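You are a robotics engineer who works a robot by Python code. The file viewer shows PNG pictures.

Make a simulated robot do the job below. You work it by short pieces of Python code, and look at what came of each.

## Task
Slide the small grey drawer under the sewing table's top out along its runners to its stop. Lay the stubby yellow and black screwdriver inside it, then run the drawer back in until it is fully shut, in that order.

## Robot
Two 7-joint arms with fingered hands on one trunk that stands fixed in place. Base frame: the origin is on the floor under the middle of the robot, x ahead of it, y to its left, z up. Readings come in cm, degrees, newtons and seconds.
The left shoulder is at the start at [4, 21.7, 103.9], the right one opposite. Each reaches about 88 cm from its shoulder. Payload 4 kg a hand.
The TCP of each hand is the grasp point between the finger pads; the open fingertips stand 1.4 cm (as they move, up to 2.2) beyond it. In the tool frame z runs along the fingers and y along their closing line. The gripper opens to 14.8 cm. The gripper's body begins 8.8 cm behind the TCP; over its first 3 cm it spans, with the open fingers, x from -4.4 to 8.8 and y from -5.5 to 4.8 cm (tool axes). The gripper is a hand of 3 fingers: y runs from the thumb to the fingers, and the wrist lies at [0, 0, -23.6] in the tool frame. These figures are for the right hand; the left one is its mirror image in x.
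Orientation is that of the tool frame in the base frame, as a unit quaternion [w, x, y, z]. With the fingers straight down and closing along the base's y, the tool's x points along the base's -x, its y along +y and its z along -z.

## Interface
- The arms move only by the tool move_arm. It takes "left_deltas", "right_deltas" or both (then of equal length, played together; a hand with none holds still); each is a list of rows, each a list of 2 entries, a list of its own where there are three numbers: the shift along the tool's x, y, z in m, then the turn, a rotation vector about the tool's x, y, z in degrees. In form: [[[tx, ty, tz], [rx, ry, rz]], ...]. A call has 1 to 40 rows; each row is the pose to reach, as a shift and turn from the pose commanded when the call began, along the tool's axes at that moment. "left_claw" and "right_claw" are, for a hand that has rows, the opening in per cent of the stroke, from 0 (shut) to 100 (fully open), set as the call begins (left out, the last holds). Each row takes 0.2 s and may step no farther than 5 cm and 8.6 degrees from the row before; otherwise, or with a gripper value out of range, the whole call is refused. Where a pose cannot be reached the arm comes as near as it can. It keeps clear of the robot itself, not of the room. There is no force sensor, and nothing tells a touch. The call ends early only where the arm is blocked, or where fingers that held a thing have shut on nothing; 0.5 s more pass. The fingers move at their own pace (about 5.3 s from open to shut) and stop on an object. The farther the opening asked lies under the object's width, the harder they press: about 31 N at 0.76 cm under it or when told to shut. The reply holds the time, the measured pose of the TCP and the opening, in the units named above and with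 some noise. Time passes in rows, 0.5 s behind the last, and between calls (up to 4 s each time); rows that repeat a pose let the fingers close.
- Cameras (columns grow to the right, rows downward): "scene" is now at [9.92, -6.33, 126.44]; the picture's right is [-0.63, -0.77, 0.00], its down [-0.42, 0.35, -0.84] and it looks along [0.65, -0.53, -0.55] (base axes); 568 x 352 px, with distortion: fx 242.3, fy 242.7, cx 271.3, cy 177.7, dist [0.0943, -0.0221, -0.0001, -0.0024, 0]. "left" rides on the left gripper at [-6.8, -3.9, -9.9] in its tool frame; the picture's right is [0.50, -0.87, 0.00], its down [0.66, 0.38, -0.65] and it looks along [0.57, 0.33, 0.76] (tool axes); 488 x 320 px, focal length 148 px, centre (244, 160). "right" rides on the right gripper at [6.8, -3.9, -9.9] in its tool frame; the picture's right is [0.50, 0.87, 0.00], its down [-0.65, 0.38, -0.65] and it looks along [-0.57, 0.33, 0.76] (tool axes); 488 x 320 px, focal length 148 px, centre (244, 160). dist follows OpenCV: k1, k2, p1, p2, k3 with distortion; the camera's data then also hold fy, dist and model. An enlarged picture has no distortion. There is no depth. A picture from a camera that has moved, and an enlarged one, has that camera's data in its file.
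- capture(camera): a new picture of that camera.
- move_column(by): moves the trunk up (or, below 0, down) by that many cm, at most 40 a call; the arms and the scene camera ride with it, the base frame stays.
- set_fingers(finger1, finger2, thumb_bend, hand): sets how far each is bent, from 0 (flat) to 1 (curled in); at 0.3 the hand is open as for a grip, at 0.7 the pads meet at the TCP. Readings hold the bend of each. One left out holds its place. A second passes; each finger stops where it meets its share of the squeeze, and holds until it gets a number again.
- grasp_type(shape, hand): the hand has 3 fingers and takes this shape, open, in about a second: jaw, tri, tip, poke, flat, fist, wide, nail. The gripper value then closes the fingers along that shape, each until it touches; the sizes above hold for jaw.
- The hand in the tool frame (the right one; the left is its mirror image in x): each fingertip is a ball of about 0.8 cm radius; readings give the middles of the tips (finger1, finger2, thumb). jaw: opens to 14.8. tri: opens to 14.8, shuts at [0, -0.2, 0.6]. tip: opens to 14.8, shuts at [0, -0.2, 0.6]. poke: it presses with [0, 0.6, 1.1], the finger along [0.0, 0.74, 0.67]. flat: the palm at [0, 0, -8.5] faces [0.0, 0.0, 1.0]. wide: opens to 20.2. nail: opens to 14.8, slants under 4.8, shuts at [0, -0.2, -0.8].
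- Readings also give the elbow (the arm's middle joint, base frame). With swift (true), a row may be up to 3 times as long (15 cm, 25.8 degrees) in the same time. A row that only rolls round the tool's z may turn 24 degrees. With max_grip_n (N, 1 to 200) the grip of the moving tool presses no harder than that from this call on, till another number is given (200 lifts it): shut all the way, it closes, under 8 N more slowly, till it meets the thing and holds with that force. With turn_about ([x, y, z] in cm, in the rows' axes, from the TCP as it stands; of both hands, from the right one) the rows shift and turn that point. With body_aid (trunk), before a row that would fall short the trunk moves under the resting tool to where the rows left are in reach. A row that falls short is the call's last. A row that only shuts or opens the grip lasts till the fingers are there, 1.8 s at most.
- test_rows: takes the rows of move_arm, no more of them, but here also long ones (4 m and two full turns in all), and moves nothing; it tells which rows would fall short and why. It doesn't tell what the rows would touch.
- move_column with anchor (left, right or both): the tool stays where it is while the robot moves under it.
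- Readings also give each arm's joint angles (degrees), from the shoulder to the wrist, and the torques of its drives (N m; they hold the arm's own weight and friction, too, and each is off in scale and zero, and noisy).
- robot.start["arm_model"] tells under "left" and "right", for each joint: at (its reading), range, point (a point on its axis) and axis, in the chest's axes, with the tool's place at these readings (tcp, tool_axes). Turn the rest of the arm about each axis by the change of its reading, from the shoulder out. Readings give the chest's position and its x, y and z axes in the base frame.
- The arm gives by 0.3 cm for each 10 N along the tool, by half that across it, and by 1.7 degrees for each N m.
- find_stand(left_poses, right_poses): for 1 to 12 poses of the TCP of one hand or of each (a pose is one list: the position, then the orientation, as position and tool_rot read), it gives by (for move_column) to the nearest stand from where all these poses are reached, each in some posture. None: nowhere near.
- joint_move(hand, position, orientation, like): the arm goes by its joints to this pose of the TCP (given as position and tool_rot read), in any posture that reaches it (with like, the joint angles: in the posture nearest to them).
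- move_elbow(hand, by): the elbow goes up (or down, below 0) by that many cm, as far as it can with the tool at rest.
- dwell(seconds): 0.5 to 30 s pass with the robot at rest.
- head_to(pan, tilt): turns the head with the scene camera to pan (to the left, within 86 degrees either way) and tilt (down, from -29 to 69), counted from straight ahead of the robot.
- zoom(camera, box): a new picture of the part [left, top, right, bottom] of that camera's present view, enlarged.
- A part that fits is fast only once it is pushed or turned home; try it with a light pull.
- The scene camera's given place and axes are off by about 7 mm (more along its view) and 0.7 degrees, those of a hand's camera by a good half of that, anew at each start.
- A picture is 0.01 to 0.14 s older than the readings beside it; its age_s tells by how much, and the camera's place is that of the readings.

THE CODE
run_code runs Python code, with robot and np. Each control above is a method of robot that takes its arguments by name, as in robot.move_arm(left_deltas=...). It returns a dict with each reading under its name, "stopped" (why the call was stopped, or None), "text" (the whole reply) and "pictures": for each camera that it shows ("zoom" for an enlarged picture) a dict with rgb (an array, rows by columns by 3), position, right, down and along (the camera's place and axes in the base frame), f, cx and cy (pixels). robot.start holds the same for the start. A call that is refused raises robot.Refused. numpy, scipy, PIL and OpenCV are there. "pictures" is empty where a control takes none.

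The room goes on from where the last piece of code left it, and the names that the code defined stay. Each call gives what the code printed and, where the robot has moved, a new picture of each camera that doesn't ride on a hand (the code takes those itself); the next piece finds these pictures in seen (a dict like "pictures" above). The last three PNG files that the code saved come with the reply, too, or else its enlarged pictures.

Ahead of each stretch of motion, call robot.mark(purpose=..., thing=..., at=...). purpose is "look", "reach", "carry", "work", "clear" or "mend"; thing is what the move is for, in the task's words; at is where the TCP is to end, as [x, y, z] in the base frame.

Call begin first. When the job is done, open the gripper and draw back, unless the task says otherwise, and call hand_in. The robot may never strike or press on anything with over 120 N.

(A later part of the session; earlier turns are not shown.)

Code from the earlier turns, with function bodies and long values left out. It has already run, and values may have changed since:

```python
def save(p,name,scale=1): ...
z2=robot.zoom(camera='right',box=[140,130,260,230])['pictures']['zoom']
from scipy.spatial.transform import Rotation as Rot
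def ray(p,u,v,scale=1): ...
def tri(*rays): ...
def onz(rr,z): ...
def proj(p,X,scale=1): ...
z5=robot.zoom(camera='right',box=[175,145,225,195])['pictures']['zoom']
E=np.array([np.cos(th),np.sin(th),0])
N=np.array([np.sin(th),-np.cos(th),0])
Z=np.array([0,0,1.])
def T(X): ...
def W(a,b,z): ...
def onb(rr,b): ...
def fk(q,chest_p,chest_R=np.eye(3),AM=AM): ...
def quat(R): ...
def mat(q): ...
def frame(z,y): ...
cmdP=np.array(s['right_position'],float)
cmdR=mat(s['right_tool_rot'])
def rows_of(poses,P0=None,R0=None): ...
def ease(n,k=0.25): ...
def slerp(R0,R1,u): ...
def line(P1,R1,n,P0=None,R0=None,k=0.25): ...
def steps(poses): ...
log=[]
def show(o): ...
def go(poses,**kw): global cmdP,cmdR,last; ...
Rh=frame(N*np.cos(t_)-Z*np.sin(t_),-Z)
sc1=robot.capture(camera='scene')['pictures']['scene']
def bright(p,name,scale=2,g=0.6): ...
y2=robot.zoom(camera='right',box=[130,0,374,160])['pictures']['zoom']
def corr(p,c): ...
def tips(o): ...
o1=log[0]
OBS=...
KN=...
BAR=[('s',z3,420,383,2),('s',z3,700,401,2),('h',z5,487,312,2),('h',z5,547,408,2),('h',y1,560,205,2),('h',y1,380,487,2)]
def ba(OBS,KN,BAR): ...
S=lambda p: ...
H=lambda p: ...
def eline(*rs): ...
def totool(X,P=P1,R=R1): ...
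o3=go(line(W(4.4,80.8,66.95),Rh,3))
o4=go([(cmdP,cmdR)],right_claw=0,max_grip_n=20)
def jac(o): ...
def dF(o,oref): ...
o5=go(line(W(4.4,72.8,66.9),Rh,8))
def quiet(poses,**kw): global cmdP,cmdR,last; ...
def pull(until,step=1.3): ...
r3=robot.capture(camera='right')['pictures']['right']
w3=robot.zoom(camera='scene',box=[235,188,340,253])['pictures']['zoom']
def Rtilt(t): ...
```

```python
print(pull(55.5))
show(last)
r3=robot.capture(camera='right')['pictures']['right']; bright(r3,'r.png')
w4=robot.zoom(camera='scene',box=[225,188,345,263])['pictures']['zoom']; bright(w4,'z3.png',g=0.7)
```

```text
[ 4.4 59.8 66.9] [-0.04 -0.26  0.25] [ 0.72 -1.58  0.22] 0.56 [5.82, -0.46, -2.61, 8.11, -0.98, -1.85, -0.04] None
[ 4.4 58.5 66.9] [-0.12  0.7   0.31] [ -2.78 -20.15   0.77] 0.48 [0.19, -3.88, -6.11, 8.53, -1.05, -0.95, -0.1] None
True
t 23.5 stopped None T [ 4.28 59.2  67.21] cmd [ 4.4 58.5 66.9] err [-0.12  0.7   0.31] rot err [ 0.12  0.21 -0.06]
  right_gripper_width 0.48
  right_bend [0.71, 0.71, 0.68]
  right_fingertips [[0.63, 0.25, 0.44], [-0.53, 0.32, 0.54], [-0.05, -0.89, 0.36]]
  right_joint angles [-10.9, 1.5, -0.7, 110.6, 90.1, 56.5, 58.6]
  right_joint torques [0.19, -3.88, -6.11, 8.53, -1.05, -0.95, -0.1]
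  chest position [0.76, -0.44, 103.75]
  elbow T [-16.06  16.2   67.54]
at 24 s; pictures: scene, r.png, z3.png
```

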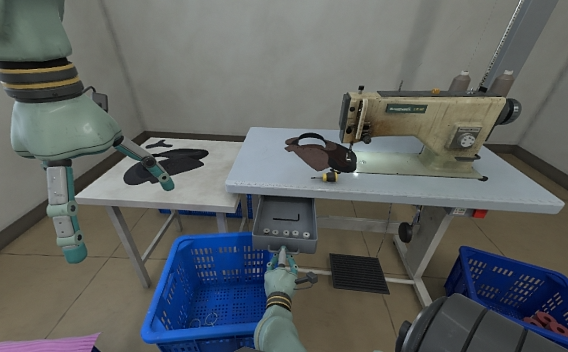

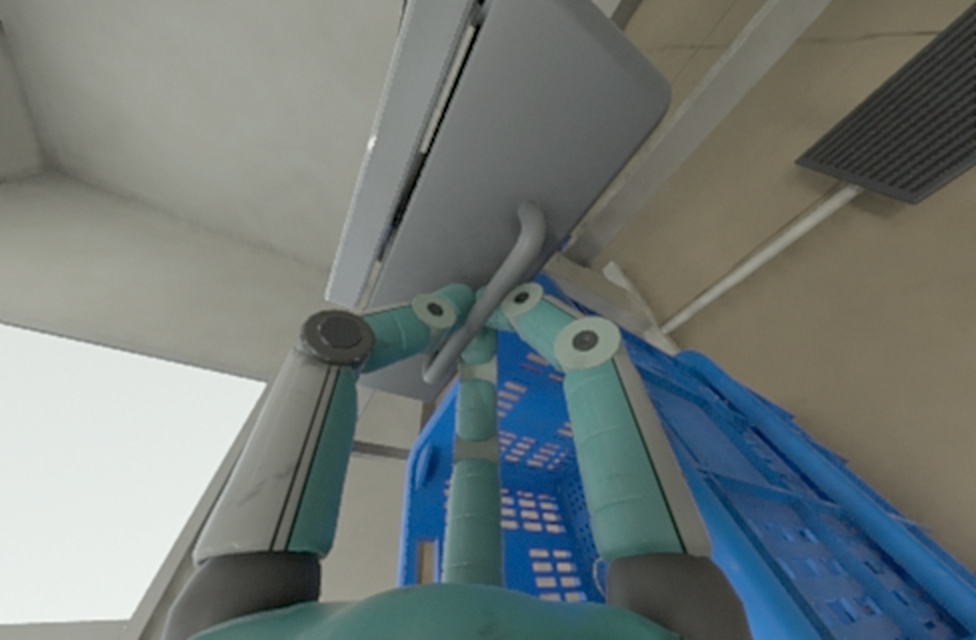

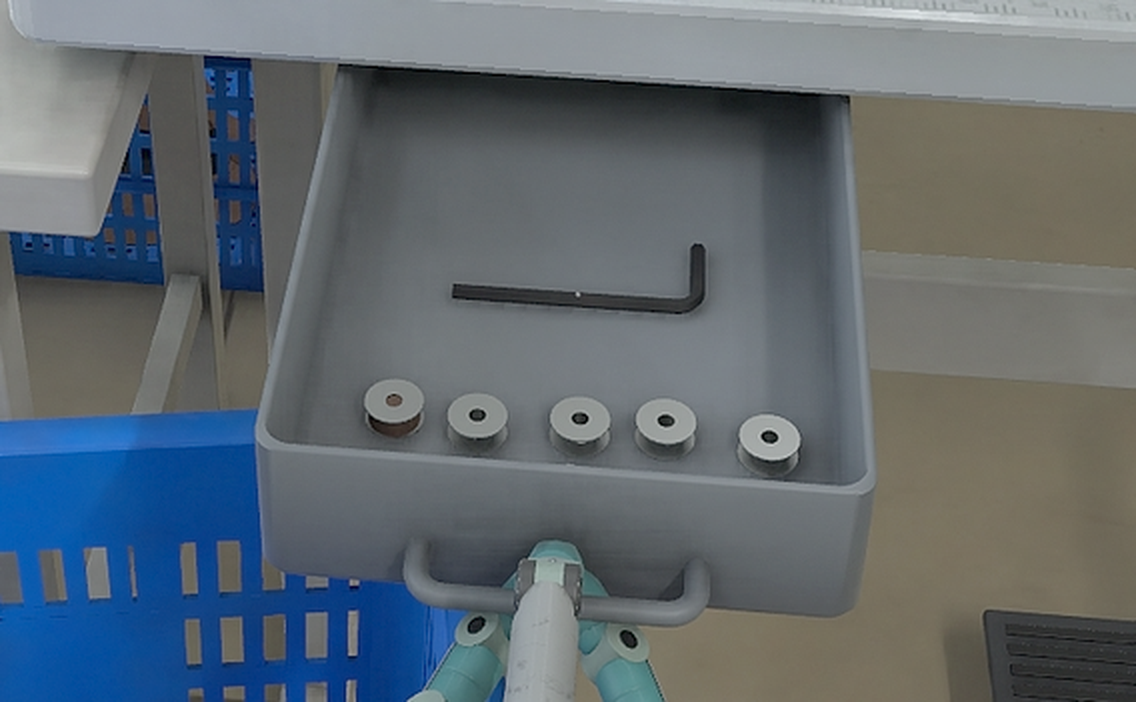

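```python
robot.mark(purpose='clear',thing='handle of the small grey drawer',at=W(4.4,55.5,67.2).tolist())
o6=go([(W(4.4,59.1,66.9),Rh),(W(4.4,59.2,66.9),Rh),(W(4.4,59.2,66.9),Rh)],right_claw=28)
w4=robot.zoom(camera='scene',box=[225,188,345,263])['pictures']['zoom']; bright(w4,'z3.png',g=0.7)
w5=robot.zoom(camera='scene',box=[300,163,350,194])['pictures']['zoom']; bright(w5,'z2.png',g=0.8)
w1=robot.zoom(camera='right',box=[170,100,320,200])['pictures']['zoom']; bright(w1,'z1.png')
```

```text
t 25.5 stopped None T [ 4.52 59.01 67.04] cmd [ 4.4 59.2 66.9] err [ 0.12 -0.19  0.14] rot err [-0.14 -0.05 -0.05]
  right_gripper_width 4.22
  right_bend [0.58, 0.59, 0.59]
  right_fingertips [[2.5, 1.5, 0.57], [-2.49, 1.32, 0.65], [-0.06, -2.78, 0.66]]
  right_joint angles [-11.0, 1.6, -0.8, 110.2, 90.2, 56.4, 58.9]
  right_joint torques [4.52, 1.28, 0.63, 5.97, -0.5, -0.42, -0.07]
  chest position [0.46, -0.11, 103.84]
  elbow T [-15.94  15.94  67.57]
at 26 s; pictures: scene, z3.png, z2.png, z1.png
```

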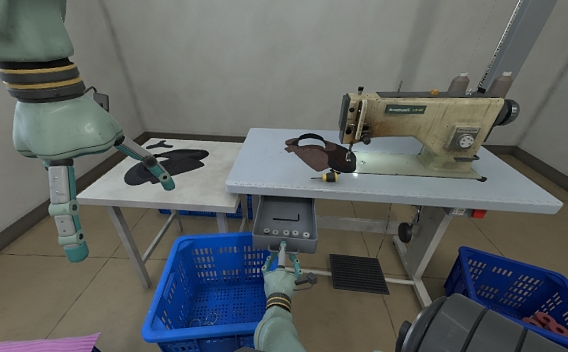

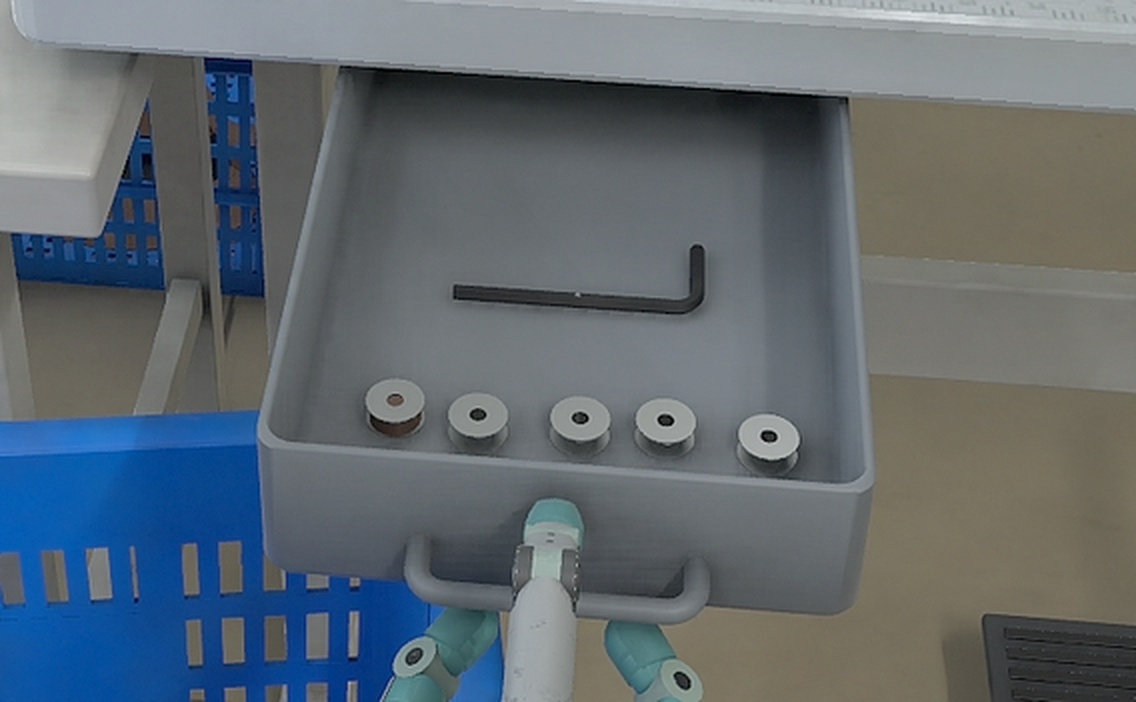

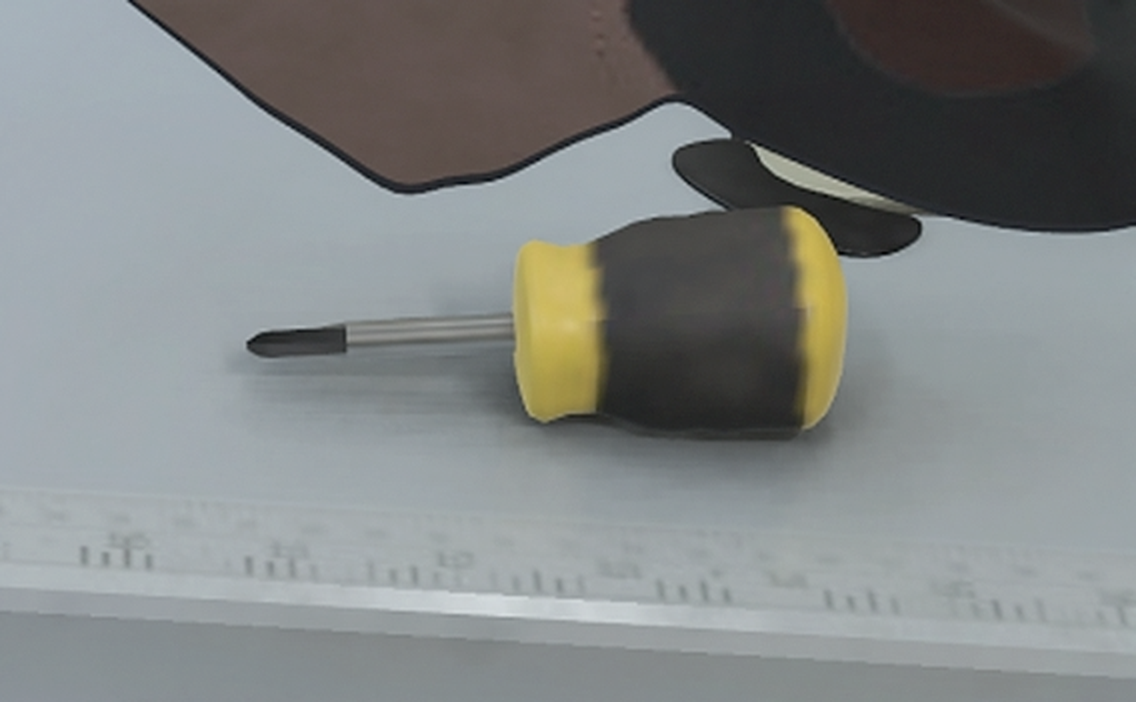

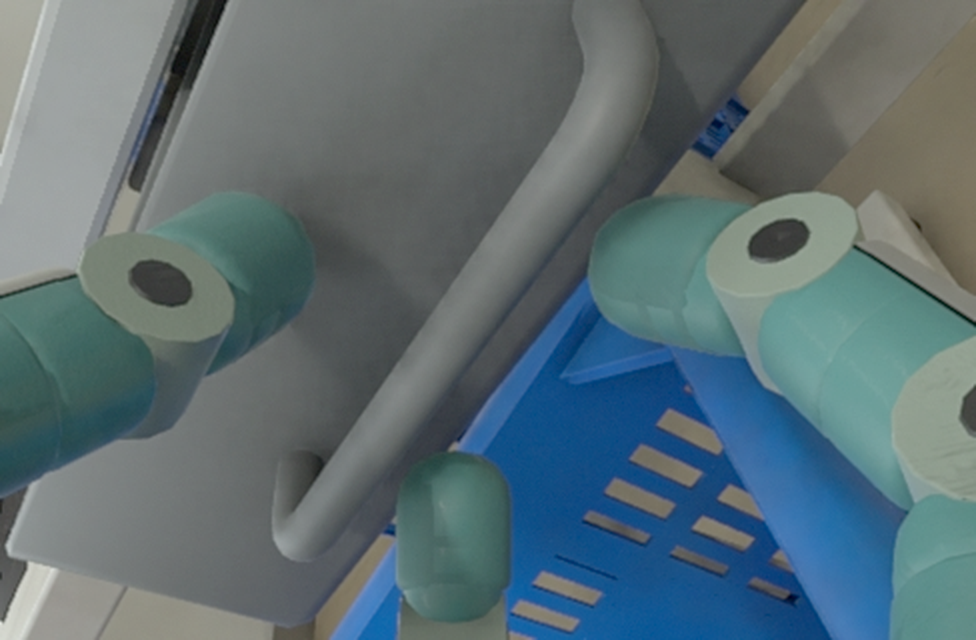

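```python
print('bases',T(onz(ray(S(w4),697,567,2),67.53)),T(onz(ray(S(w4),420,545,2),67.53)),T(onz(ray(H(w1),298,465,2),67.53)),T(onz(ray(H(w1),467,320,2),67.53)))
bf=60.55
print('front top/bottom',T(onb(ray(S(w4),660,478,2),bf)),T(onb(ray(S(w4),760,607,2),bf)))
for nm,u,v,z in [('hex L',455,292,66.3),('hex corner',695,305,66.3),('hex short end',697,247,66.3),('bob',395,400,67),('bob',769,437,67),('floor right',765,300,66),('floor left',328,300,66),('rim L',300,250,71.5),('rim R',858,250,71.5)]:
    print(nm,T(onz(ray(S(w4),u,v,2),z)))
for nm,a,b in [('tip',(247,346),(171,430)),('black',(346,339),(142,404))]:
    print(nm,[T(v) if i==0 else v for i,v in enumerate(tri(ray(S(w5),*a,2),ray(H(z5),*b,2)))])
for nm,a,b in [('collar',(540,331),(279,263)),('butt ring',(795,318),(232,222))]:
    X,e=tri(ray(S(w5),*a,2),ray(H(z2),*b,2));print(nm,T(X),e,'cm/px',(X-w5['position'])@w5['along']/w5['f']/2)
print('machine', [T(onb(ray(S(sc1),u,v,2.5),b)) for u,v,b in [(850,355,97),(860,238,97),(917,348,93),(905,250,94)]])
def Rg(tilt,lean=5,yaw=0):
    t=np.radians(tilt);l=np.radians(lean)
    ax=Rot.from_rotvec(Z*np.radians(yaw)).apply(E)*np.cos(l)-Z*np.sin(l)
    z=-Z*np.cos(t)+N*np.sin(t);z=z-ax*(z@ax)
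    return frame(z,ax)
for tilt in (14,16,18,20):
  for lean in (0,6):
    R=Rg(tilt,lean,-3);P=W(-10.1,85.1,77.45)-0.6*R[:,2]
    print(tilt,lean,robot.find_stand(right_poses=[P.tolist()+quat(R),(P-6*R[:,2]).tolist()+quat(R)])['text'])
```

```text
bases [-0.19 60.81 67.53] [ 8.71 60.78 67.53] [ 8.56 60.77 67.53] [ 3.04 58.59 67.53]
front top/bottom [ 1.2  60.55 71.77] [-2.3  60.55 66.19]
hex L [ 8.88 73.86 66.3 ]
hex corner [-0.03 74.1  66.3 ]
hex short end [-0.06 77.28 66.3 ]
bob [10.36 67.52 67.  ]
bob [-2.61 67.15 67.  ]
floor right [-2.64 74.96 66.  ]
floor left [13.59 73.26 66.  ]
rim L [13.93 69.91 71.5 ]
rim R [-5.39 71.94 71.5 ]
tip [array([-3.74, 85.67, 76.54]), [0.02, 0.02]]
black [array([-5.27, 85.51, 76.91]), [0.03, 0.03]]
collar [-8.36 85.79 77.04] [0.01, 0.01] cm/px 0.01602780750243577
butt ring [-12.24  85.64  77.75] [0.06, 0.06] cm/px 0.015873112101910686
machine [array([-13.95,  97.  ,  86.14]), array([-12.51,  97.  , 103.09]), array([-22.03,  93.  ,  89.42]), array([-17.86,  94.  , 102.47])]
14 0 by: 0.0
14 6 by: None
16 0 by: 0.0
16 6 by: 0.0
18 0 by: 0.0
18 6 by: 0.0
20 0 by: 0.0
20 6 by: 0.0
at 26 s; pictures: scene
```

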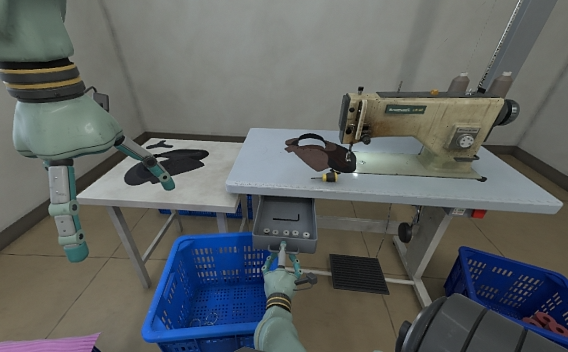

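```python
from scipy.interpolate import PchipInterpolator
def spline(keys,R1,n,R0=None,k=0.2,wrot=0.45):
    # keys: rows of (a,b,z,turn fraction), starting at the present pose
    R0=cmdR if R0 is None else R0
    K=np.array(keys,float);ang=np.degrees(Rot.from_matrix(R0.T@R1).magnitude())
    d=np.sqrt((np.diff(K[:,:3],axis=0)**2).sum(1)+(np.diff(K[:,3])*ang*wrot)**2);c=np.r_[0,np.cumsum(d)]/d.sum()
    f=PchipInterpolator(c,K)
    return [(W(*f(u)[:3]),slerp(R0,R1,f(u)[3])) for u in ease(n,k)]
Rs=Rg(17,5,0)
OFF=W(0.03,-0.16,0.2) # reading minus command
Pg=W(-10.8,85.68,77.6)-0.6*Rs[:,2]-OFF
Ppre=Pg-5.5*Rs[:,2]
print(T(Pg),T(Ppre))
ps=spline([list(T(cmdP))+[0],[4.4,55.6,67.0,0],[3,54.8,73,0.1],[0,59,82,0.35],[-6,72,87,0.78],list(T(Ppre))+[1]],Rs,24)
print(steps(ps))
ft=np.array([[3.64,2.1,.6],[-3.64,2.1,.6],[0,-4.2,.6]])
for P,R in ps: print(T(P),T(P+ft@R.T).tolist().__repr__()[:0],np.round(T(P+ft@R.T)[:,1:],1).tolist())
print(robot.test_rows(right_deltas=rows_of(ps+[(Pg,Rs)]))['text'])
```

```text
[-10.78  85.66  77.97] [-10.32  84.05  83.21]
(np.float64(3.261837869710141), np.float64(6.327298114848279))
[ 4.4  58.47 66.9 ]  [[58.9, 64.8], [58.9, 64.8], [59.4, 71.1]]
[ 4.4  56.54 66.94]  [[57.0, 64.8], [57.0, 64.8], [57.4, 71.1]]
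[ 4.36 55.4  67.24]  [[55.8, 65.1], [55.9, 65.1], [56.3, 71.4]]
[ 3.84 54.98 69.58]  [[55.2, 67.3], [55.5, 67.6], [56.0, 73.7]]
[ 3.07 54.8  72.74]  [[54.7, 70.2], [55.5, 71.0], [56.0, 76.8]]
[ 2.45 55.04 75.04]  [[54.7, 72.3], [55.8, 73.5], [56.4, 79.0]]
[ 1.82 55.79 77.29]  [[55.1, 74.4], [56.7, 76.0], [57.3, 81.1]]
[ 1.18 56.87 79.35]  [[55.9, 76.3], [58.0, 78.2], [58.4, 83.0]]
[ 0.52 58.09 81.05]  [[56.8, 77.9], [59.4, 80.1], [59.7, 84.5]]
[-0.18 59.29 82.25]  [[57.7, 79.0], [60.8, 81.5], [61.0, 85.5]]
[-0.91 60.61 83.26]  [[58.7, 79.9], [62.3, 82.7], [62.3, 86.2]]
[-1.68 62.12 84.21]  [[59.9, 80.9], [64.0, 83.9], [63.8, 86.9]]
[-2.48 63.79 85.08]  [[61.4, 81.8], [65.9, 84.9], [65.4, 87.5]]
[-3.29 65.59 85.82]  [[62.9, 82.6], [67.9, 85.8], [67.1, 87.9]]
[-4.12 67.49 86.41]  [[64.6, 83.3], [70.1, 86.5], [68.9, 88.1]]
[-4.95 69.47 86.81]  [[66.5, 83.8], [72.2, 87.0], [70.7, 88.2]]
[-5.79 71.49 86.99]  [[68.4, 84.2], [74.4, 87.2], [72.6, 88.1]]
[-6.63 73.58 86.9 ]  [[70.4, 84.2], [76.7, 87.2], [74.5, 87.7]]
[-7.48 75.83 86.46]  [[72.6, 84.0], [79.1, 86.8], [76.6, 87.0]]
[-8.33 78.21 85.73]  [[74.9, 83.5], [81.6, 86.1], [78.8, 86.0]]
[-9.13 80.49 84.85]  [[77.2, 82.8], [84.0, 85.2], [80.9, 84.9]]
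[-9.76 82.38 84.01]  [[79.1, 82.1], [86.0, 84.3], [82.7, 83.9]]
[-10.18  83.62  83.42]  [[80.3, 81.6], [87.3, 83.7], [83.8, 83.2]]
[-10.32  84.05  83.21]  [[80.7, 81.4], [87.7, 83.5], [84.2, 83.0]]
every row is in reach
right fingertips at the last pose, as now bent (base frame): [[51.9, -65.7, 76.8], [55.3, -69.1, 78.3], [50.5, -70.4, 77.9]]
at 26 s; pictures: scene
```

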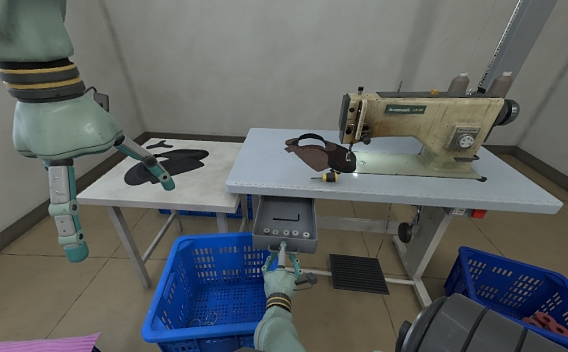

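```python
robot.mark(purpose='reach',thing='stubby yellow and black screwdriver',at=(Pg+OFF).tolist())
o7=go(ps,right_claw=46)
r4=robot.capture(camera='right')['pictures']['right']; bright(r4,'r.png',g=0.9)
v1=robot.zoom(camera='right',box=[170,85,320,190])['pictures']['zoom']; bright(v1,'z1.png',g=0.9)
v3=robot.zoom(camera='scene',box=[285,135,375,195])['pictures']['zoom']; bright(v3,'z3.png',g=0.8)
pts=[W(-3.74,85.67,76.54),W(-5.27,85.51,76.91),W(-8.36,85.79,77.04),W(-12.24,85.64,77.75),W(-6.54,91.75,75.93)]+list(tips(o7))
print(proj(H(v1),pts,2));print(proj(S(v3),pts,2))
```

```text
t 32.2 stopped None T [-10.1   83.83  83.54] cmd [-10.32  84.05  83.21] err [ 0.22 -0.22  0.33] rot err [-0.16 -0.06 -0.17]
  right_gripper_width 6.78
  right_bend [0.52, 0.52, 0.52]
  right_fingertips [[3.59, 2.07, 0.6], [-3.56, 2.12, 0.53], [-0.04, -4.23, 0.57]]
  right_joint angles [66.9, 25.9, 42.3, 62.3, 96.2, 132.2, 24.7]
  right_joint torques [16.57, 4.61, -2.7, 4.46, 0.02, -0.02, -0.08]
  chest position [0.53, -0.21, 103.76]
  elbow T [-3.16 52.07 93.68]
[[732.35 380.16]
 [680.97 354.93]
 [551.75 293.16]
 [375.71 209.06]
 [493.26 426.44]
 [720.88 317.65]
 [453.37 627.09]
 [152.35 317.08]]
[[349.34 503.72]
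 [400.43 499.55]
 [501.45 496.82]
 [633.05 487.6 ]
 [428.18 421.34]
 [528.3  460.89]
 [510.19 277.  ]
 [741.6  360.53]]
at 32 s; pictures: scene, r.png, z1.png, z3.png
```

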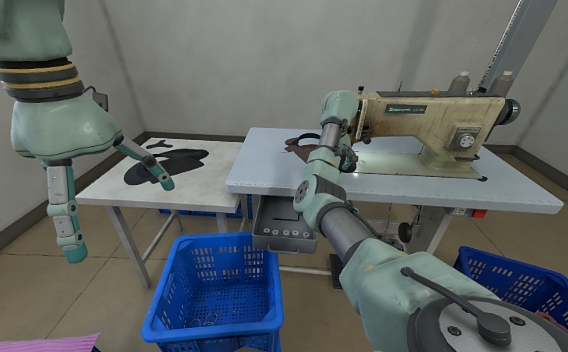

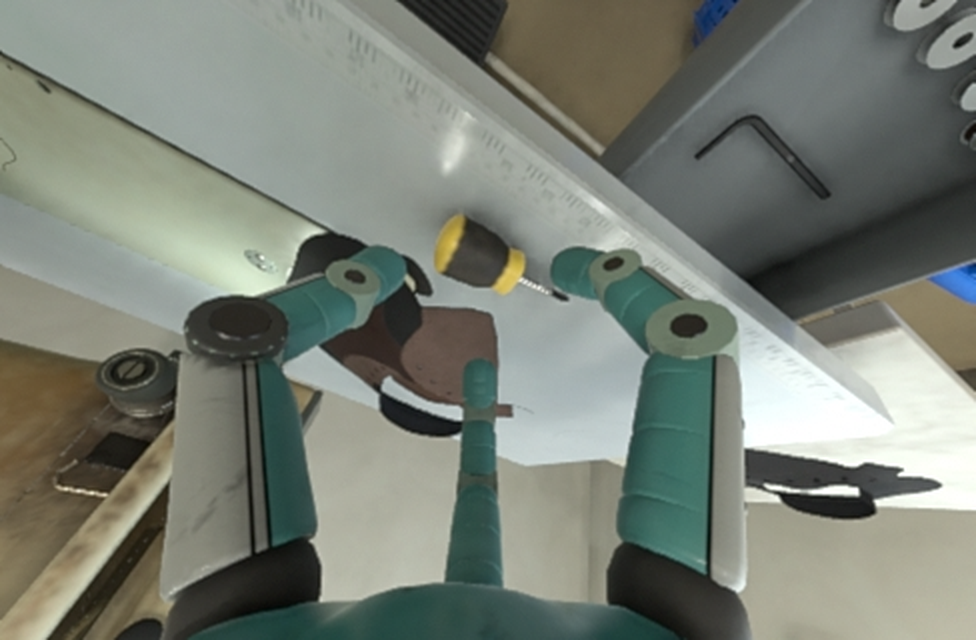

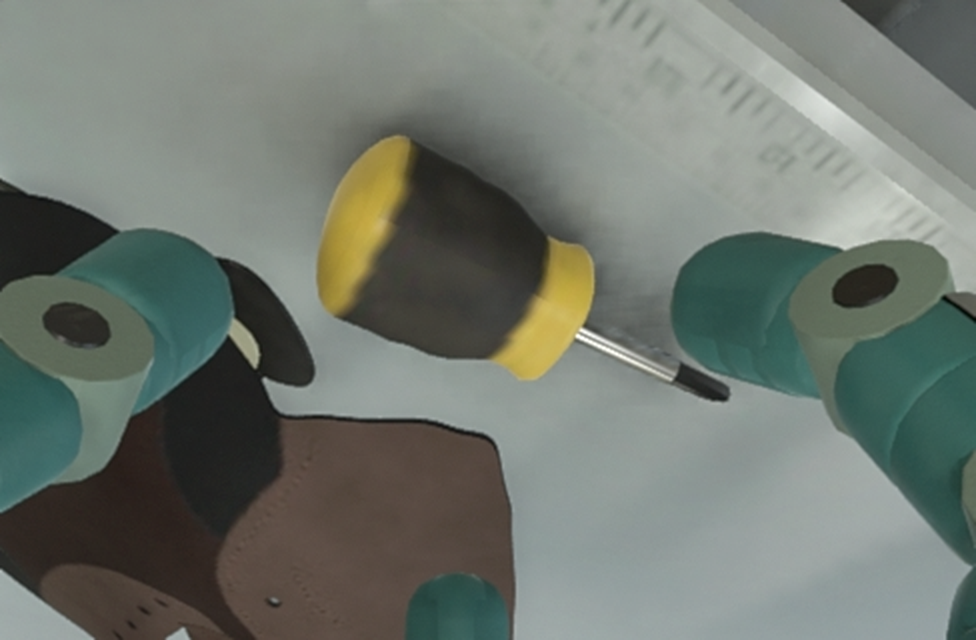

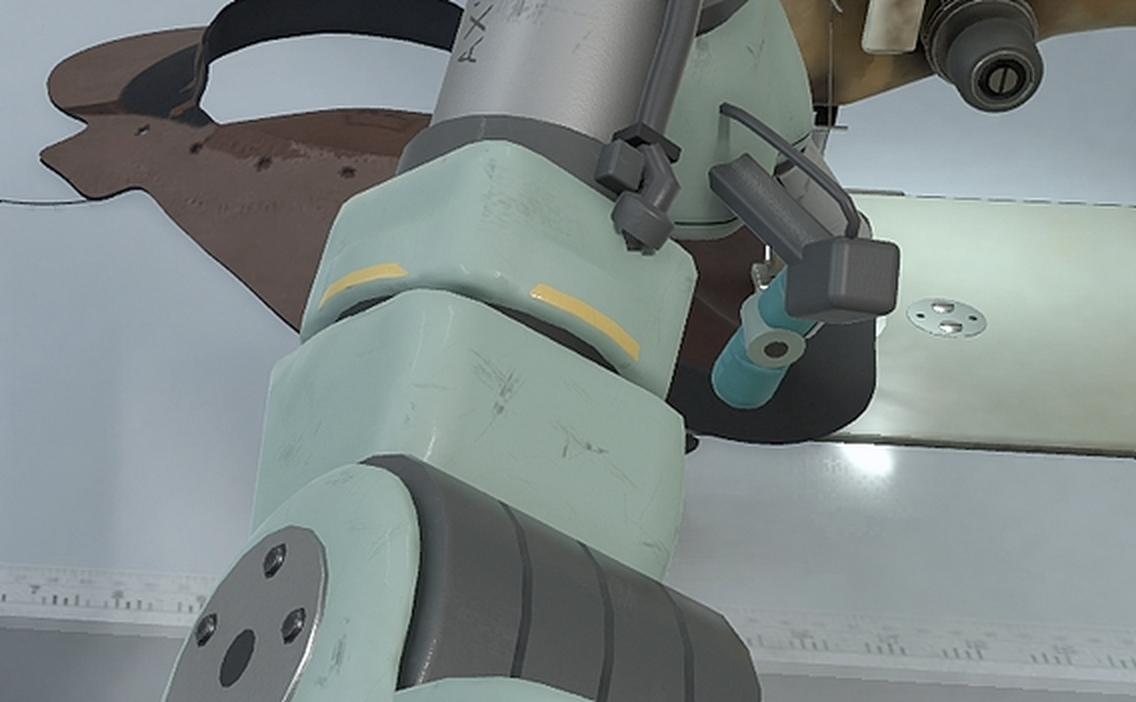

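```python
v2=robot.zoom(camera='right',box=[320,0,488,115])['pictures']['zoom']; bright(v2,'z2.png',g=0.8)
OBS['tip']+=[('h',v1,730,397,2),('s',w5,247,346,2)]
OBS['black']+=[('h',v1,677,374,2),('s',w5,346,339,2)]
OBS['leather']+=[('h',v1,494,439,2),('s',w5,403,189,2)]
OBS['notch']=[('h',v1,280,417,2),('s',w5,676,97,2)]
OBS['collar']=[('h',v1,555,313,2),('s',w5,540,331,2),('h',z2,279,263,2)]
OBS['buttring']=[('h',v1,376,228,2),('s',w5,792,318,2),('h',z2,232,222,2)]
OBS['neck']=[('h',v1,522,298,2),('s',w5,593,329,2)]
OBS['hexL']=[('h',r4,826,196,2),('s',w4,455,292,2)]
OBS['hexS']=[('h',r4,698,156,2),('s',w4,697,249,2)]
OBS['bob5']=[('h',r4,929,0,2),('s',w4,769,437,2)]
OBS['bob4']=[('h',r4,963,40,2),('s',w4,666,421,2)]
OBS['plate']=[('h',r4,261,261,2),('s',v3,946,318,2)]
BAR+=[('h',robot_w1,*uv,2) for robot_w1,uv in []]
x=ba(OBS,KN[:6],BAR);cs,ch=x[:6],x[6:12]
```

```text
cost 157.89528739005422 scene [-1.47  0.4   0.82 -0.61  0.74  0.12] hand [ 0.27 -0.7  -0.38  0.17  0.62 -1.  ]
bar [80.12 68.06 -0.02] [0.2  0.12 0.03]
Rbase [-0.38 82.33 67.96] [0.2  0.12 0.13]
Lbase [ 8.5  82.3  67.94] [0.22 0.09 0.13]
tip [-3.72 85.67 76.65] [0.21 0.1  0.19]
black [-5.25 85.61 76.98] [0.22 0.11 0.19]
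leather [-6.59 91.69 76.17] [0.27 0.15 0.23]
notch [-11.61  95.79  75.96] [0.62 0.57 0.55]
collar [-8.35 85.88 77.13] [0.25 0.13 0.25]
buttring [-12.37  85.76  77.9 ] [0.21 0.15 0.25]
neck [-9.15 85.91 77.2 ] [0.3  0.19 0.33]
hexL [ 8.6  73.9  66.18] [0.2  0.14 0.22]
hexS [-0.43 77.22 66.12] [0.18 0.12 0.25]
bob5 [-1.02 67.7  68.19] [0.16 0.14 0.21]
bob4 [ 1.87 67.54 68.29] [0.16 0.14 0.21]
plate [-23.91  97.52  77.96] [1.17 2.84 1.55]
at 32 s; pictures: z2.png
```

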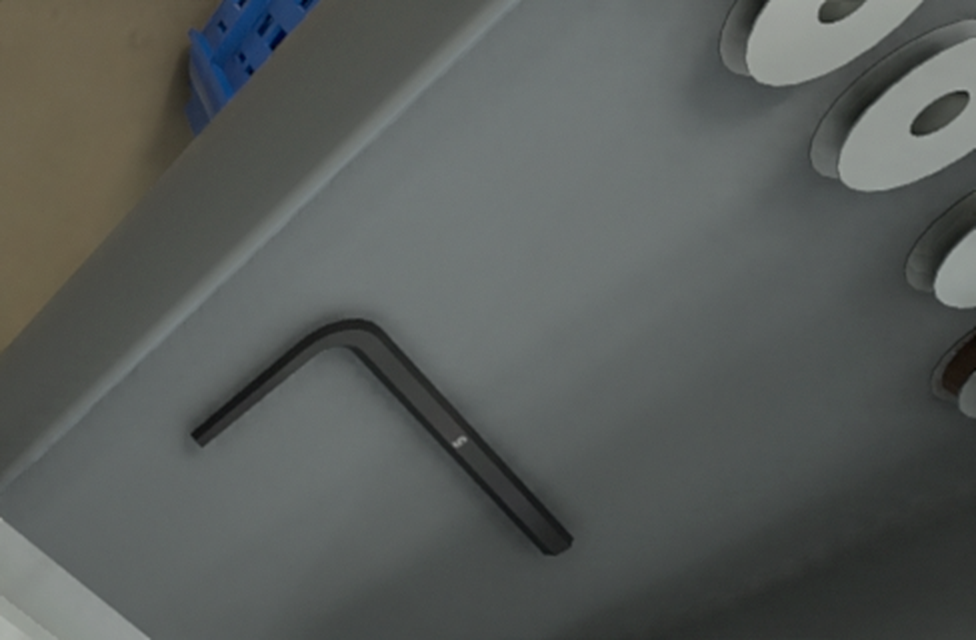

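```python
del OBS['bob5'],OBS['plate']
OBS['bob4']=[('h',v2,843,5,2),('s',w4,666,421,2)]
OBS['bob3']=[('h',v2,940,113,2),('s',w4,580,418,2)]
OBS['hexmark']=[('h',v2,459,441,2),('s',w4,577,295,2)]
OBS['hexL']=[('h',v2,560,548,2),('s',w4,454,292,2)]
OBS['hexS']=[('h',v2,197,441,2),('s',w4,697,249,2)]
x=ba(OBS,KN[:6],BAR);cs,ch=x[:6],x[6:12]
for n in ('tip','collar','neck','buttring'):
    print(n,[T(onz(ray(H(v1),*ob[2:]),x[17+3*list(OBS).index(n)])) for ob in OBS[n] if ob[1] is v1])
print('table edge top',eline(ray(H(v1),900,148,2),ray(S(w5),568,600,2),ray(H(y2),232,305,2)))
```

```text
cost 12.784407975074778 scene [-0.22  0.68 -0.31 -0.45 -0.22 -0.34] hand [ 0.48 -0.67  0.18 -0.11  0.2  -0.46]
bar [80.66 67.61 -0.01] [0.21 0.12 0.03]
Rbase [-0.11 82.67 67.59] [0.2  0.12 0.13]
Lbase [ 8.79 82.61 67.63] [0.23 0.09 0.13]
tip [-3.63 85.9  76.65] [0.22 0.1  0.19]
black [-5.17 85.78 77.02] [0.22 0.11 0.2 ]
leather [-6.44 91.94 76.1 ] [0.28 0.16 0.23]
notch [-11.42  95.79  76.04] [0.68 0.63 0.59]
collar [-8.21 86.01 77.17] [0.26 0.13 0.26]
buttring [-12.16  85.89  77.87] [0.22 0.16 0.25]
neck [-9.03 85.84 77.48] [0.31 0.2  0.34]
hexL [ 9.07 74.49 65.91] [0.2  0.14 0.23]
hexS [-0.04 77.88 65.89] [0.19 0.12 0.25]
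bob4 [ 0.96 68.18 66.54] [0.17 0.14 0.22]
bob3 [ 3.9  67.91 66.55] [0.17 0.15 0.22]
hexmark [ 4.38 74.56 66.1 ] [0.19 0.13 0.23]
tip [array([-3.62, 85.91, 76.65])]
collar [array([-8.17, 86.02, 77.17])]
neck [array([-9.02, 85.85, 77.48])]
buttring [array([-12.18,  85.89,  77.87])]
table edge top [80.09 75.89]
at 32 s; pictures: none, as the robot has not moved
```

```python
Rs=Rg(16.3,3,0)
OFF=W(0.18,-0.22,0.30)
Pg=W(-10.8,85.85,77.85)-0.6*Rs[:,2]-OFF
ps=line(Pg,Rs,6)
tr=robot.test_rows(right_deltas=rows_of(ps))['text'];print(tr)
if tr.startswith('every'):
    o8=go(ps,right_claw=39)
    print(T(tips(o8)))
    v1b=robot.zoom(camera='right',box=[160,95,330,210])['pictures']['zoom']; bright(v1b,'z1.png',g=0.9)
```

```text
every row is in reach
right fingertips at the last pose, as now bent (base frame): [[51.6, -64.8, 76.7], [56.6, -69.6, 78.7], [49.6, -71.6, 78.0]]
t 34.0 stopped None T [-10.89  85.51  78.36] cmd [-10.95  85.9   78.13] err [ 0.06 -0.39  0.23] rot err [-0.15 -0.09 -0.32]
  right_gripper_width 5.68
  right_bend [0.55, 0.55, 0.54]
  right_fingertips [[3.13, 1.8, 0.67], [-3.12, 1.79, 0.65], [0.06, -3.69, 0.61]]
  right_joint angles [65.4, 27.9, 46.4, 53.2, 106.4, 118.9, 35.2]
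  right_joint torques [15.64, 5.98, -2.1, 3.91, 0.14, -0.27, -0.05]
  chest position [0.5, -0.17, 103.76]
  elbow T [-4.84 52.47 92.68]
[[ -9.19  82.69  76.74]
 [ -9.07  88.68  78.52]
 [-14.6   85.65  77.95]]
at 34 s; pictures: scene, z1.png
```

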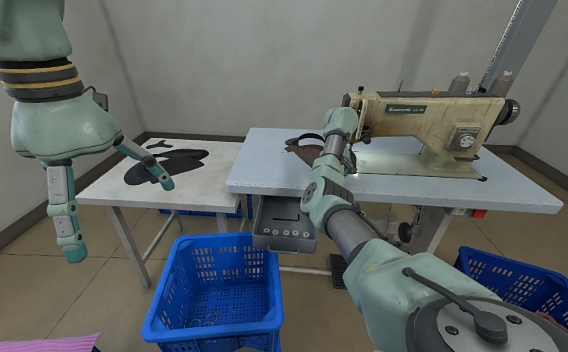

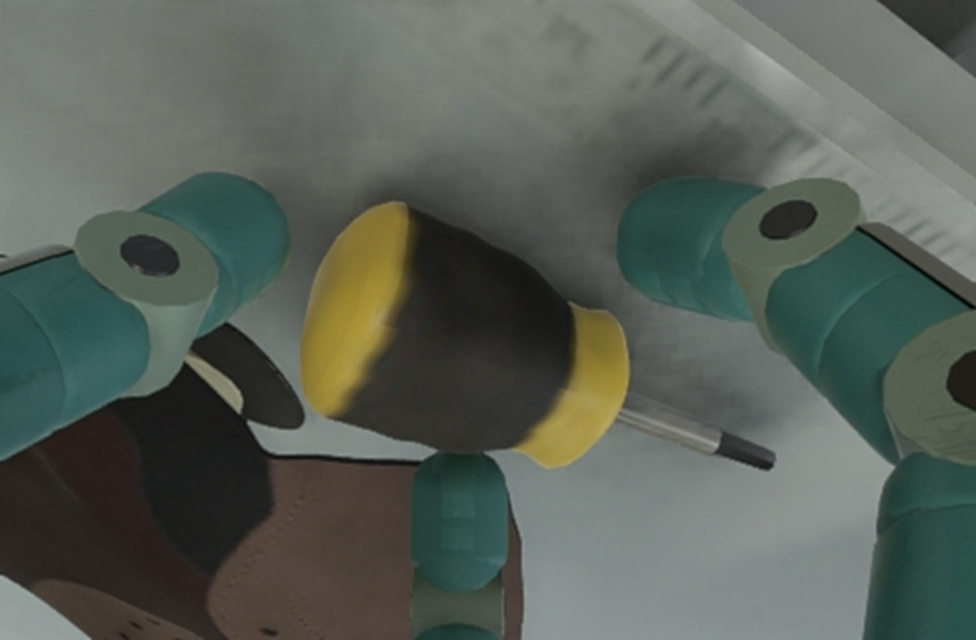

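```python
P8=np.array(o8['right_position']);R8=mat(o8['right_tool_rot'])
for n,uv in [('tip',(775,462)),('black',(719,442)),('collar',(580,387)),('neck',(543,376)),('buttring',(370,311)),('notch',(270,457))]:
    rs=[ray((S if ob[0]=='s' else H)(ob[1]),*ob[2:]) for ob in OBS[n] if ob[1] is v1]+[ray(H(v1b),*uv,2)]
    X,e=tri(*rs);zz=x[17+3*list(OBS).index(n)];Y=onz(rs[-1],zz)
    print(n,T(X),e,totool(X,P8,R8),'| at old z',T(Y),totool(Y,P8,R8))
```

```text
tip [-3.69 85.84 76.75] [0.02, 0.02] [-0.01  7.26  1.29] | at old z [-3.58 85.98 76.65] [-0.11  7.39  1.42]
black [-5.11 85.89 76.95] [0.0, 0.0] [-0.08  5.84  1.18] | at old z [-5.18 85.8  77.02] [-0.01  5.77  1.09]
collar [-8.19 86.01 77.19] [0.01, 0.01] [-0.2   2.75  1.13] | at old z [-8.17 86.05 77.17] [-0.23  2.77  1.17]
neck [-9.01 85.89 77.45] [0.01, 0.01] [-0.14  1.92  0.89] | at old z [-9.03 85.86 77.48] [-0.12  1.89  0.85]
buttring [-12.18  85.96  77.81] [0.01, 0.01] [-0.25 -1.27  0.72] | at old z [-12.21  85.88  77.87] [-0.19 -1.29  0.63]
notch [-11.44  95.53  76.24] [0.0, 0.0] [-9.   -0.5   4.89] | at old z [-11.38  95.94  76.04] [-9.34 -0.44  5.19]
at 34 s; pictures: none, as the robot has not moved
```

```python
o9=go([(cmdP+W(0,0.1,-0.1),cmdR)],right_claw=0,max_grip_n=14)
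v1c=robot.zoom(camera='right',box=[160,95,330,210])['pictures']['zoom']; bright(v1c,'z1.png',g=0.9)
```

```text
t 34.8 stopped None T [-10.89  85.71  78.18] cmd [-10.95  86.    78.03] err [ 0.06 -0.29  0.15] rot err [-0.15 -0.09 -0.32]
  right_gripper_width 4.08
  right_bend [0.59, 0.59, 0.59]
  right_fingertips [[2.53, 1.41, 0.53], [-2.44, 1.46, 0.62], [-0.02, -2.74, 0.6]]
  right_joint angles [65.5, 28.0, 46.4, 52.6, 106.8, 118.0, 35.9]
  right_joint torques [16.42, 5.32, -2.05, 4.06, 0.4, -0.02, -0.02]
  chest position [0.51, -0.22, 103.76]
  elbow T [-5.29 52.43 92.72]
at 35 s; pictures: scene, z1.png
```

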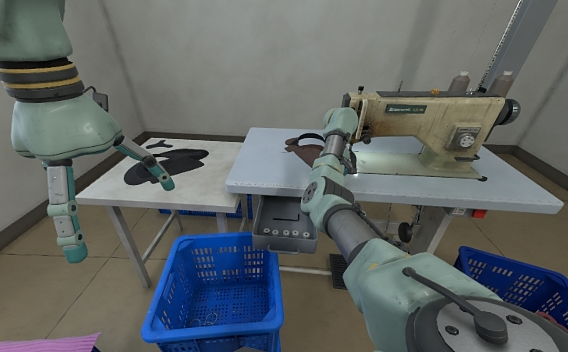

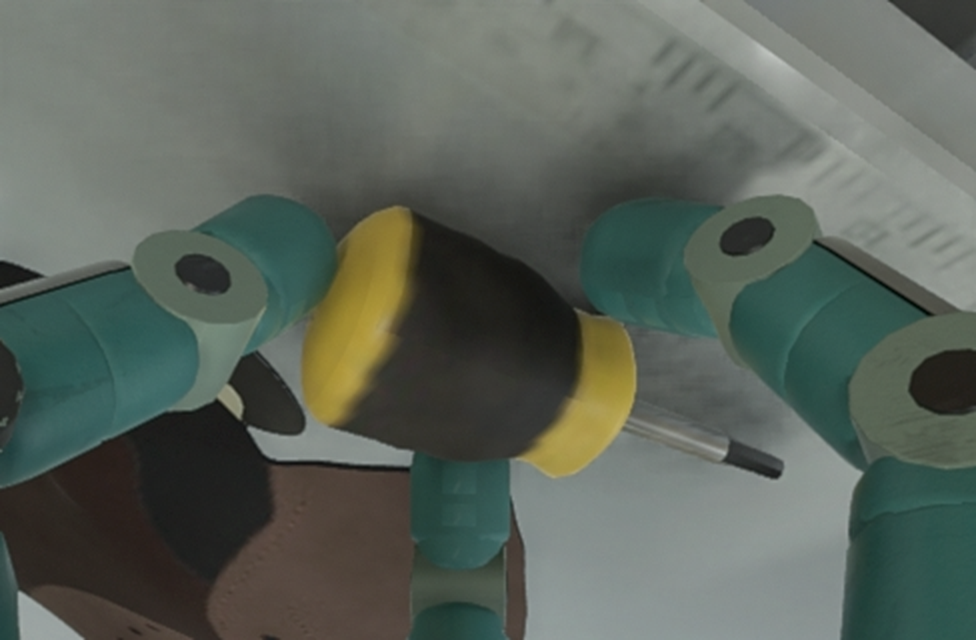

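```python
c=robot.zoom(camera='right',box=[160,95,330,210]);v1d=c['pictures']['zoom']; bright(v1d,'z1.png',g=0.9)
print(c['text'])
```

```text
2.78 times; it has an f, cx and cy of its own
at 35 s; pictures: z1.png
```

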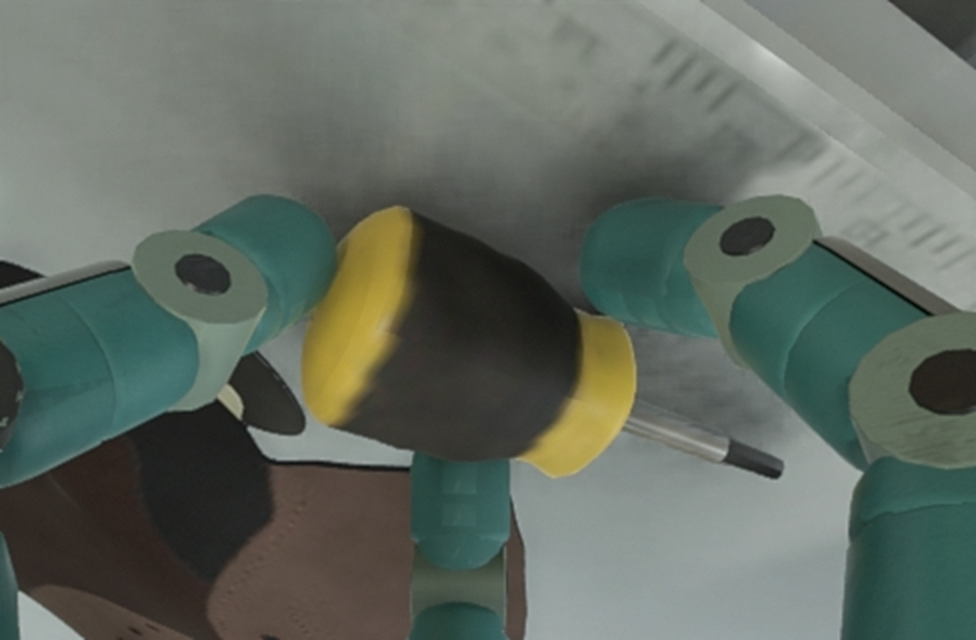

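```python
o10=go([(cmdP,cmdR)],right_claw=0)
c=robot.zoom(camera='right',box=[160,95,330,210]);v1d=c['pictures']['zoom']; bright(v1d,'z1.png',g=0.9)
```

```text
t 35.7 stopped None T [-10.83  85.71  78.1 ] cmd [-10.95  86.    78.03] err [ 0.12 -0.29  0.07] rot err [-0.15 -0.09 -0.32]
  right_gripper_width 3.91
  right_bend [0.63, 0.6, 0.58]
  right_fingertips [[1.81, 1.04, 0.62], [-2.4, 1.32, 0.6], [0.02, -2.87, 0.59]]
  right_joint angles [65.4, 28.0, 46.5, 52.6, 106.9, 117.9, 35.9]
  right_joint torques [16.56, 6.23, -2.48, 4.78, 0.22, -0.23, 0.01]
  chest position [0.54, -0.22, 103.76]
  elbow T [-4.93 52.23 92.66]
at 36 s; pictures: scene, z1.png
```

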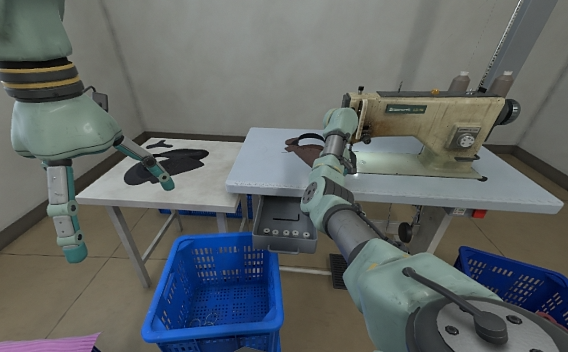

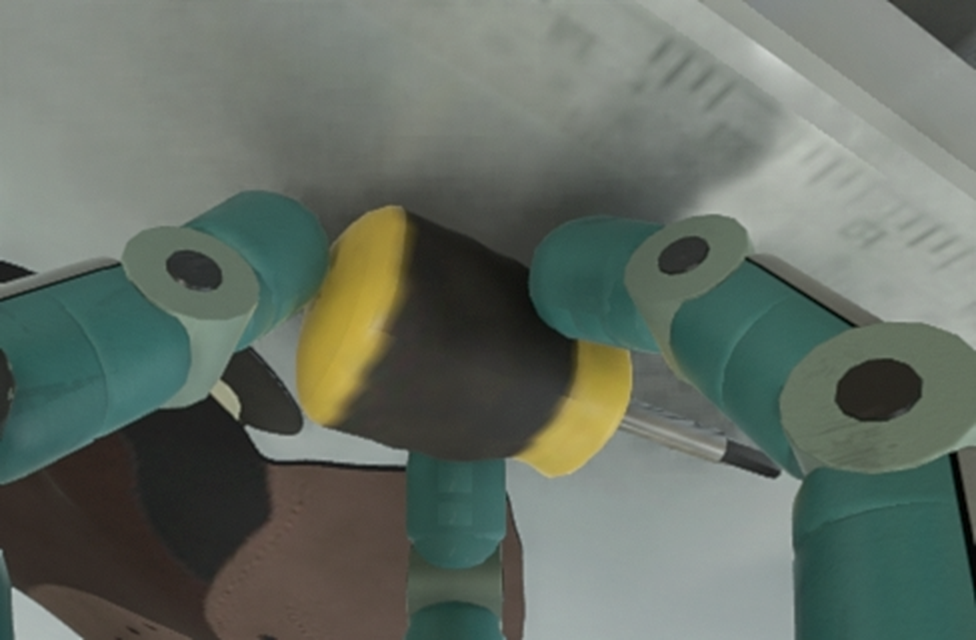

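```python
Rp=Rg(11,3,0)
C_tool=np.array([-0.25,0.5,0.7])   # point on the screwdriver's axis
Cg=cmdP+cmdR@C_tool               # in commanded coordinates
print(T(Cg))
Pp=W(4.5,72.2+0.22,T(Cg)[2]-10.2)-Rp@C_tool
robot.mark(purpose='carry',thing='stubby yellow and black screwdriver into the drawer',at=(Pp+OFF).tolist())
t0_=T(cmdP);tp=T(Pp)
ps=spline([list(t0_)+[0],[t0_[0]+0.4,t0_[1]-0.4,t0_[2]+2.8,0.05],[-4,82.5,82.5,0.35],[2.5,75,80.5,0.75],[tp[0],tp[1]+0.1,76,0.95],[tp[0],tp[1],tp[2]+3,1]],Rp,18)
for P,R in ps: print(T(P))
tr=robot.test_rows(right_deltas=rows_of(ps+[(Pp,Rp)]))['text'];print(tr)
def yellow(p):
    im=p['rgb'].astype(float);m=(im[...,0]>70)&(im[...,2]<0.55*im[...,0])&(im[...,1]>0.65*im[...,0])
    m[:80]=0;m[260:]=0;m[:,:120]=0;m[:,350:]=0
    return m
if tr.startswith('every'):
    o11=go(ps[:4])
    v1e=robot.zoom(camera='right',box=[160,95,330,210])['pictures']['zoom']
    a,b=yellow(v1d),yellow(v1e);iou=(a&b).sum()/(a|b).sum();print('iou',iou)
    if iou>0.75 and abs(o11['right_gripper_width']-3.9)<0.4:
        o12=go(ps[4:])
        v1e=robot.zoom(camera='right',box=[160,95,330,210])['pictures']['zoom']
    bright(v1e,'z1.png',g=0.9)
    r5=robot.capture(camera='right')['pictures']['right']; bright(r5,'r.png',g=0.9)
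    w6=robot.zoom(camera='scene',box=[225,178,345,253])['pictures']['zoom']; bright(w6,'z3.png',g=0.7)
```

```text
[-10.48  86.44  77.4 ]
[-10.94  85.97  78.55]
[-10.79  85.81  79.95]
[-10.35  85.47  81.06]
[-8.91 84.83 81.74]
[-6.78 83.94 82.23]
[-4.67 82.92 82.48]
[-3.08 81.78 82.46]
[-1.57 80.32 82.25]
[-0.14 78.68 81.89]
[ 1.13 77.02 81.38]
[ 2.16 75.53 80.77]
[ 2.96 74.23 79.9 ]
[ 3.66 72.92 78.23]
[ 4.03 72.17 76.28]
[ 4.03 72.09 74.41]
[ 4.03 72.05 72.62]
[ 4.03 72.04 71.33]
[ 4.03 72.04 70.86]
every row is in reach
right fingertips at the last pose, as now bent (base frame): [[53.0, -46.3, 67.1], [56.1, -49.0, 67.9], [51.4, -50.3, 67.6]]
t 37.0 stopped None T [-8.73 84.72 82.03] cmd [-8.91 84.83 81.74] err [ 0.18 -0.11  0.29] rot err [ 0.25 -0.47 -0.28]
  right_gripper_width 3.81
  right_bend [0.64, 0.6, 0.59]
  right_fingertips [[1.76, 1.04, 0.52], [-2.39, 1.3, 0.52], [-0.05, -2.79, 0.5]]
  right_joint angles [68.4, 25.9, 43.5, 56.5, 99.5, 127.1, 30.7]
  right_joint torques [18.06, 4.72, -3.07, 4.75, 0.05, -0.07, -0.08]
  chest position [0.56, -0.19, 103.76]
  elbow T [-3.27 52.38 93.99]
iou 0.7980062101650597
t 40.2 stopped None T [ 4.01 71.81 71.07] cmd [ 4.03 72.04 70.86] err [-0.02 -0.23  0.21] rot err [-0.19 -0.12 -0.21]
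  right_gripper_width 3.76
  right_bend [0.63, 0.6, 0.59]
  right_fingertips [[1.79, 1.12, 0.62], [-2.31, 1.34, 0.49], [0.01, -2.71, 0.5]]
  right_joint angles [52.6, 0.6, 46.3, 83.1, 87.9, 135.6, 28.9]
  right_joint torques [17.26, 3.65, -3.87, 4.32, 0.19, -0.18, -0.05]
  chest position [0.45, -0.07, 103.88]
  elbow T [ 7.39 41.19 83.5 ]
at 40 s; pictures: scene, z1.png, r.png, z3.png
```

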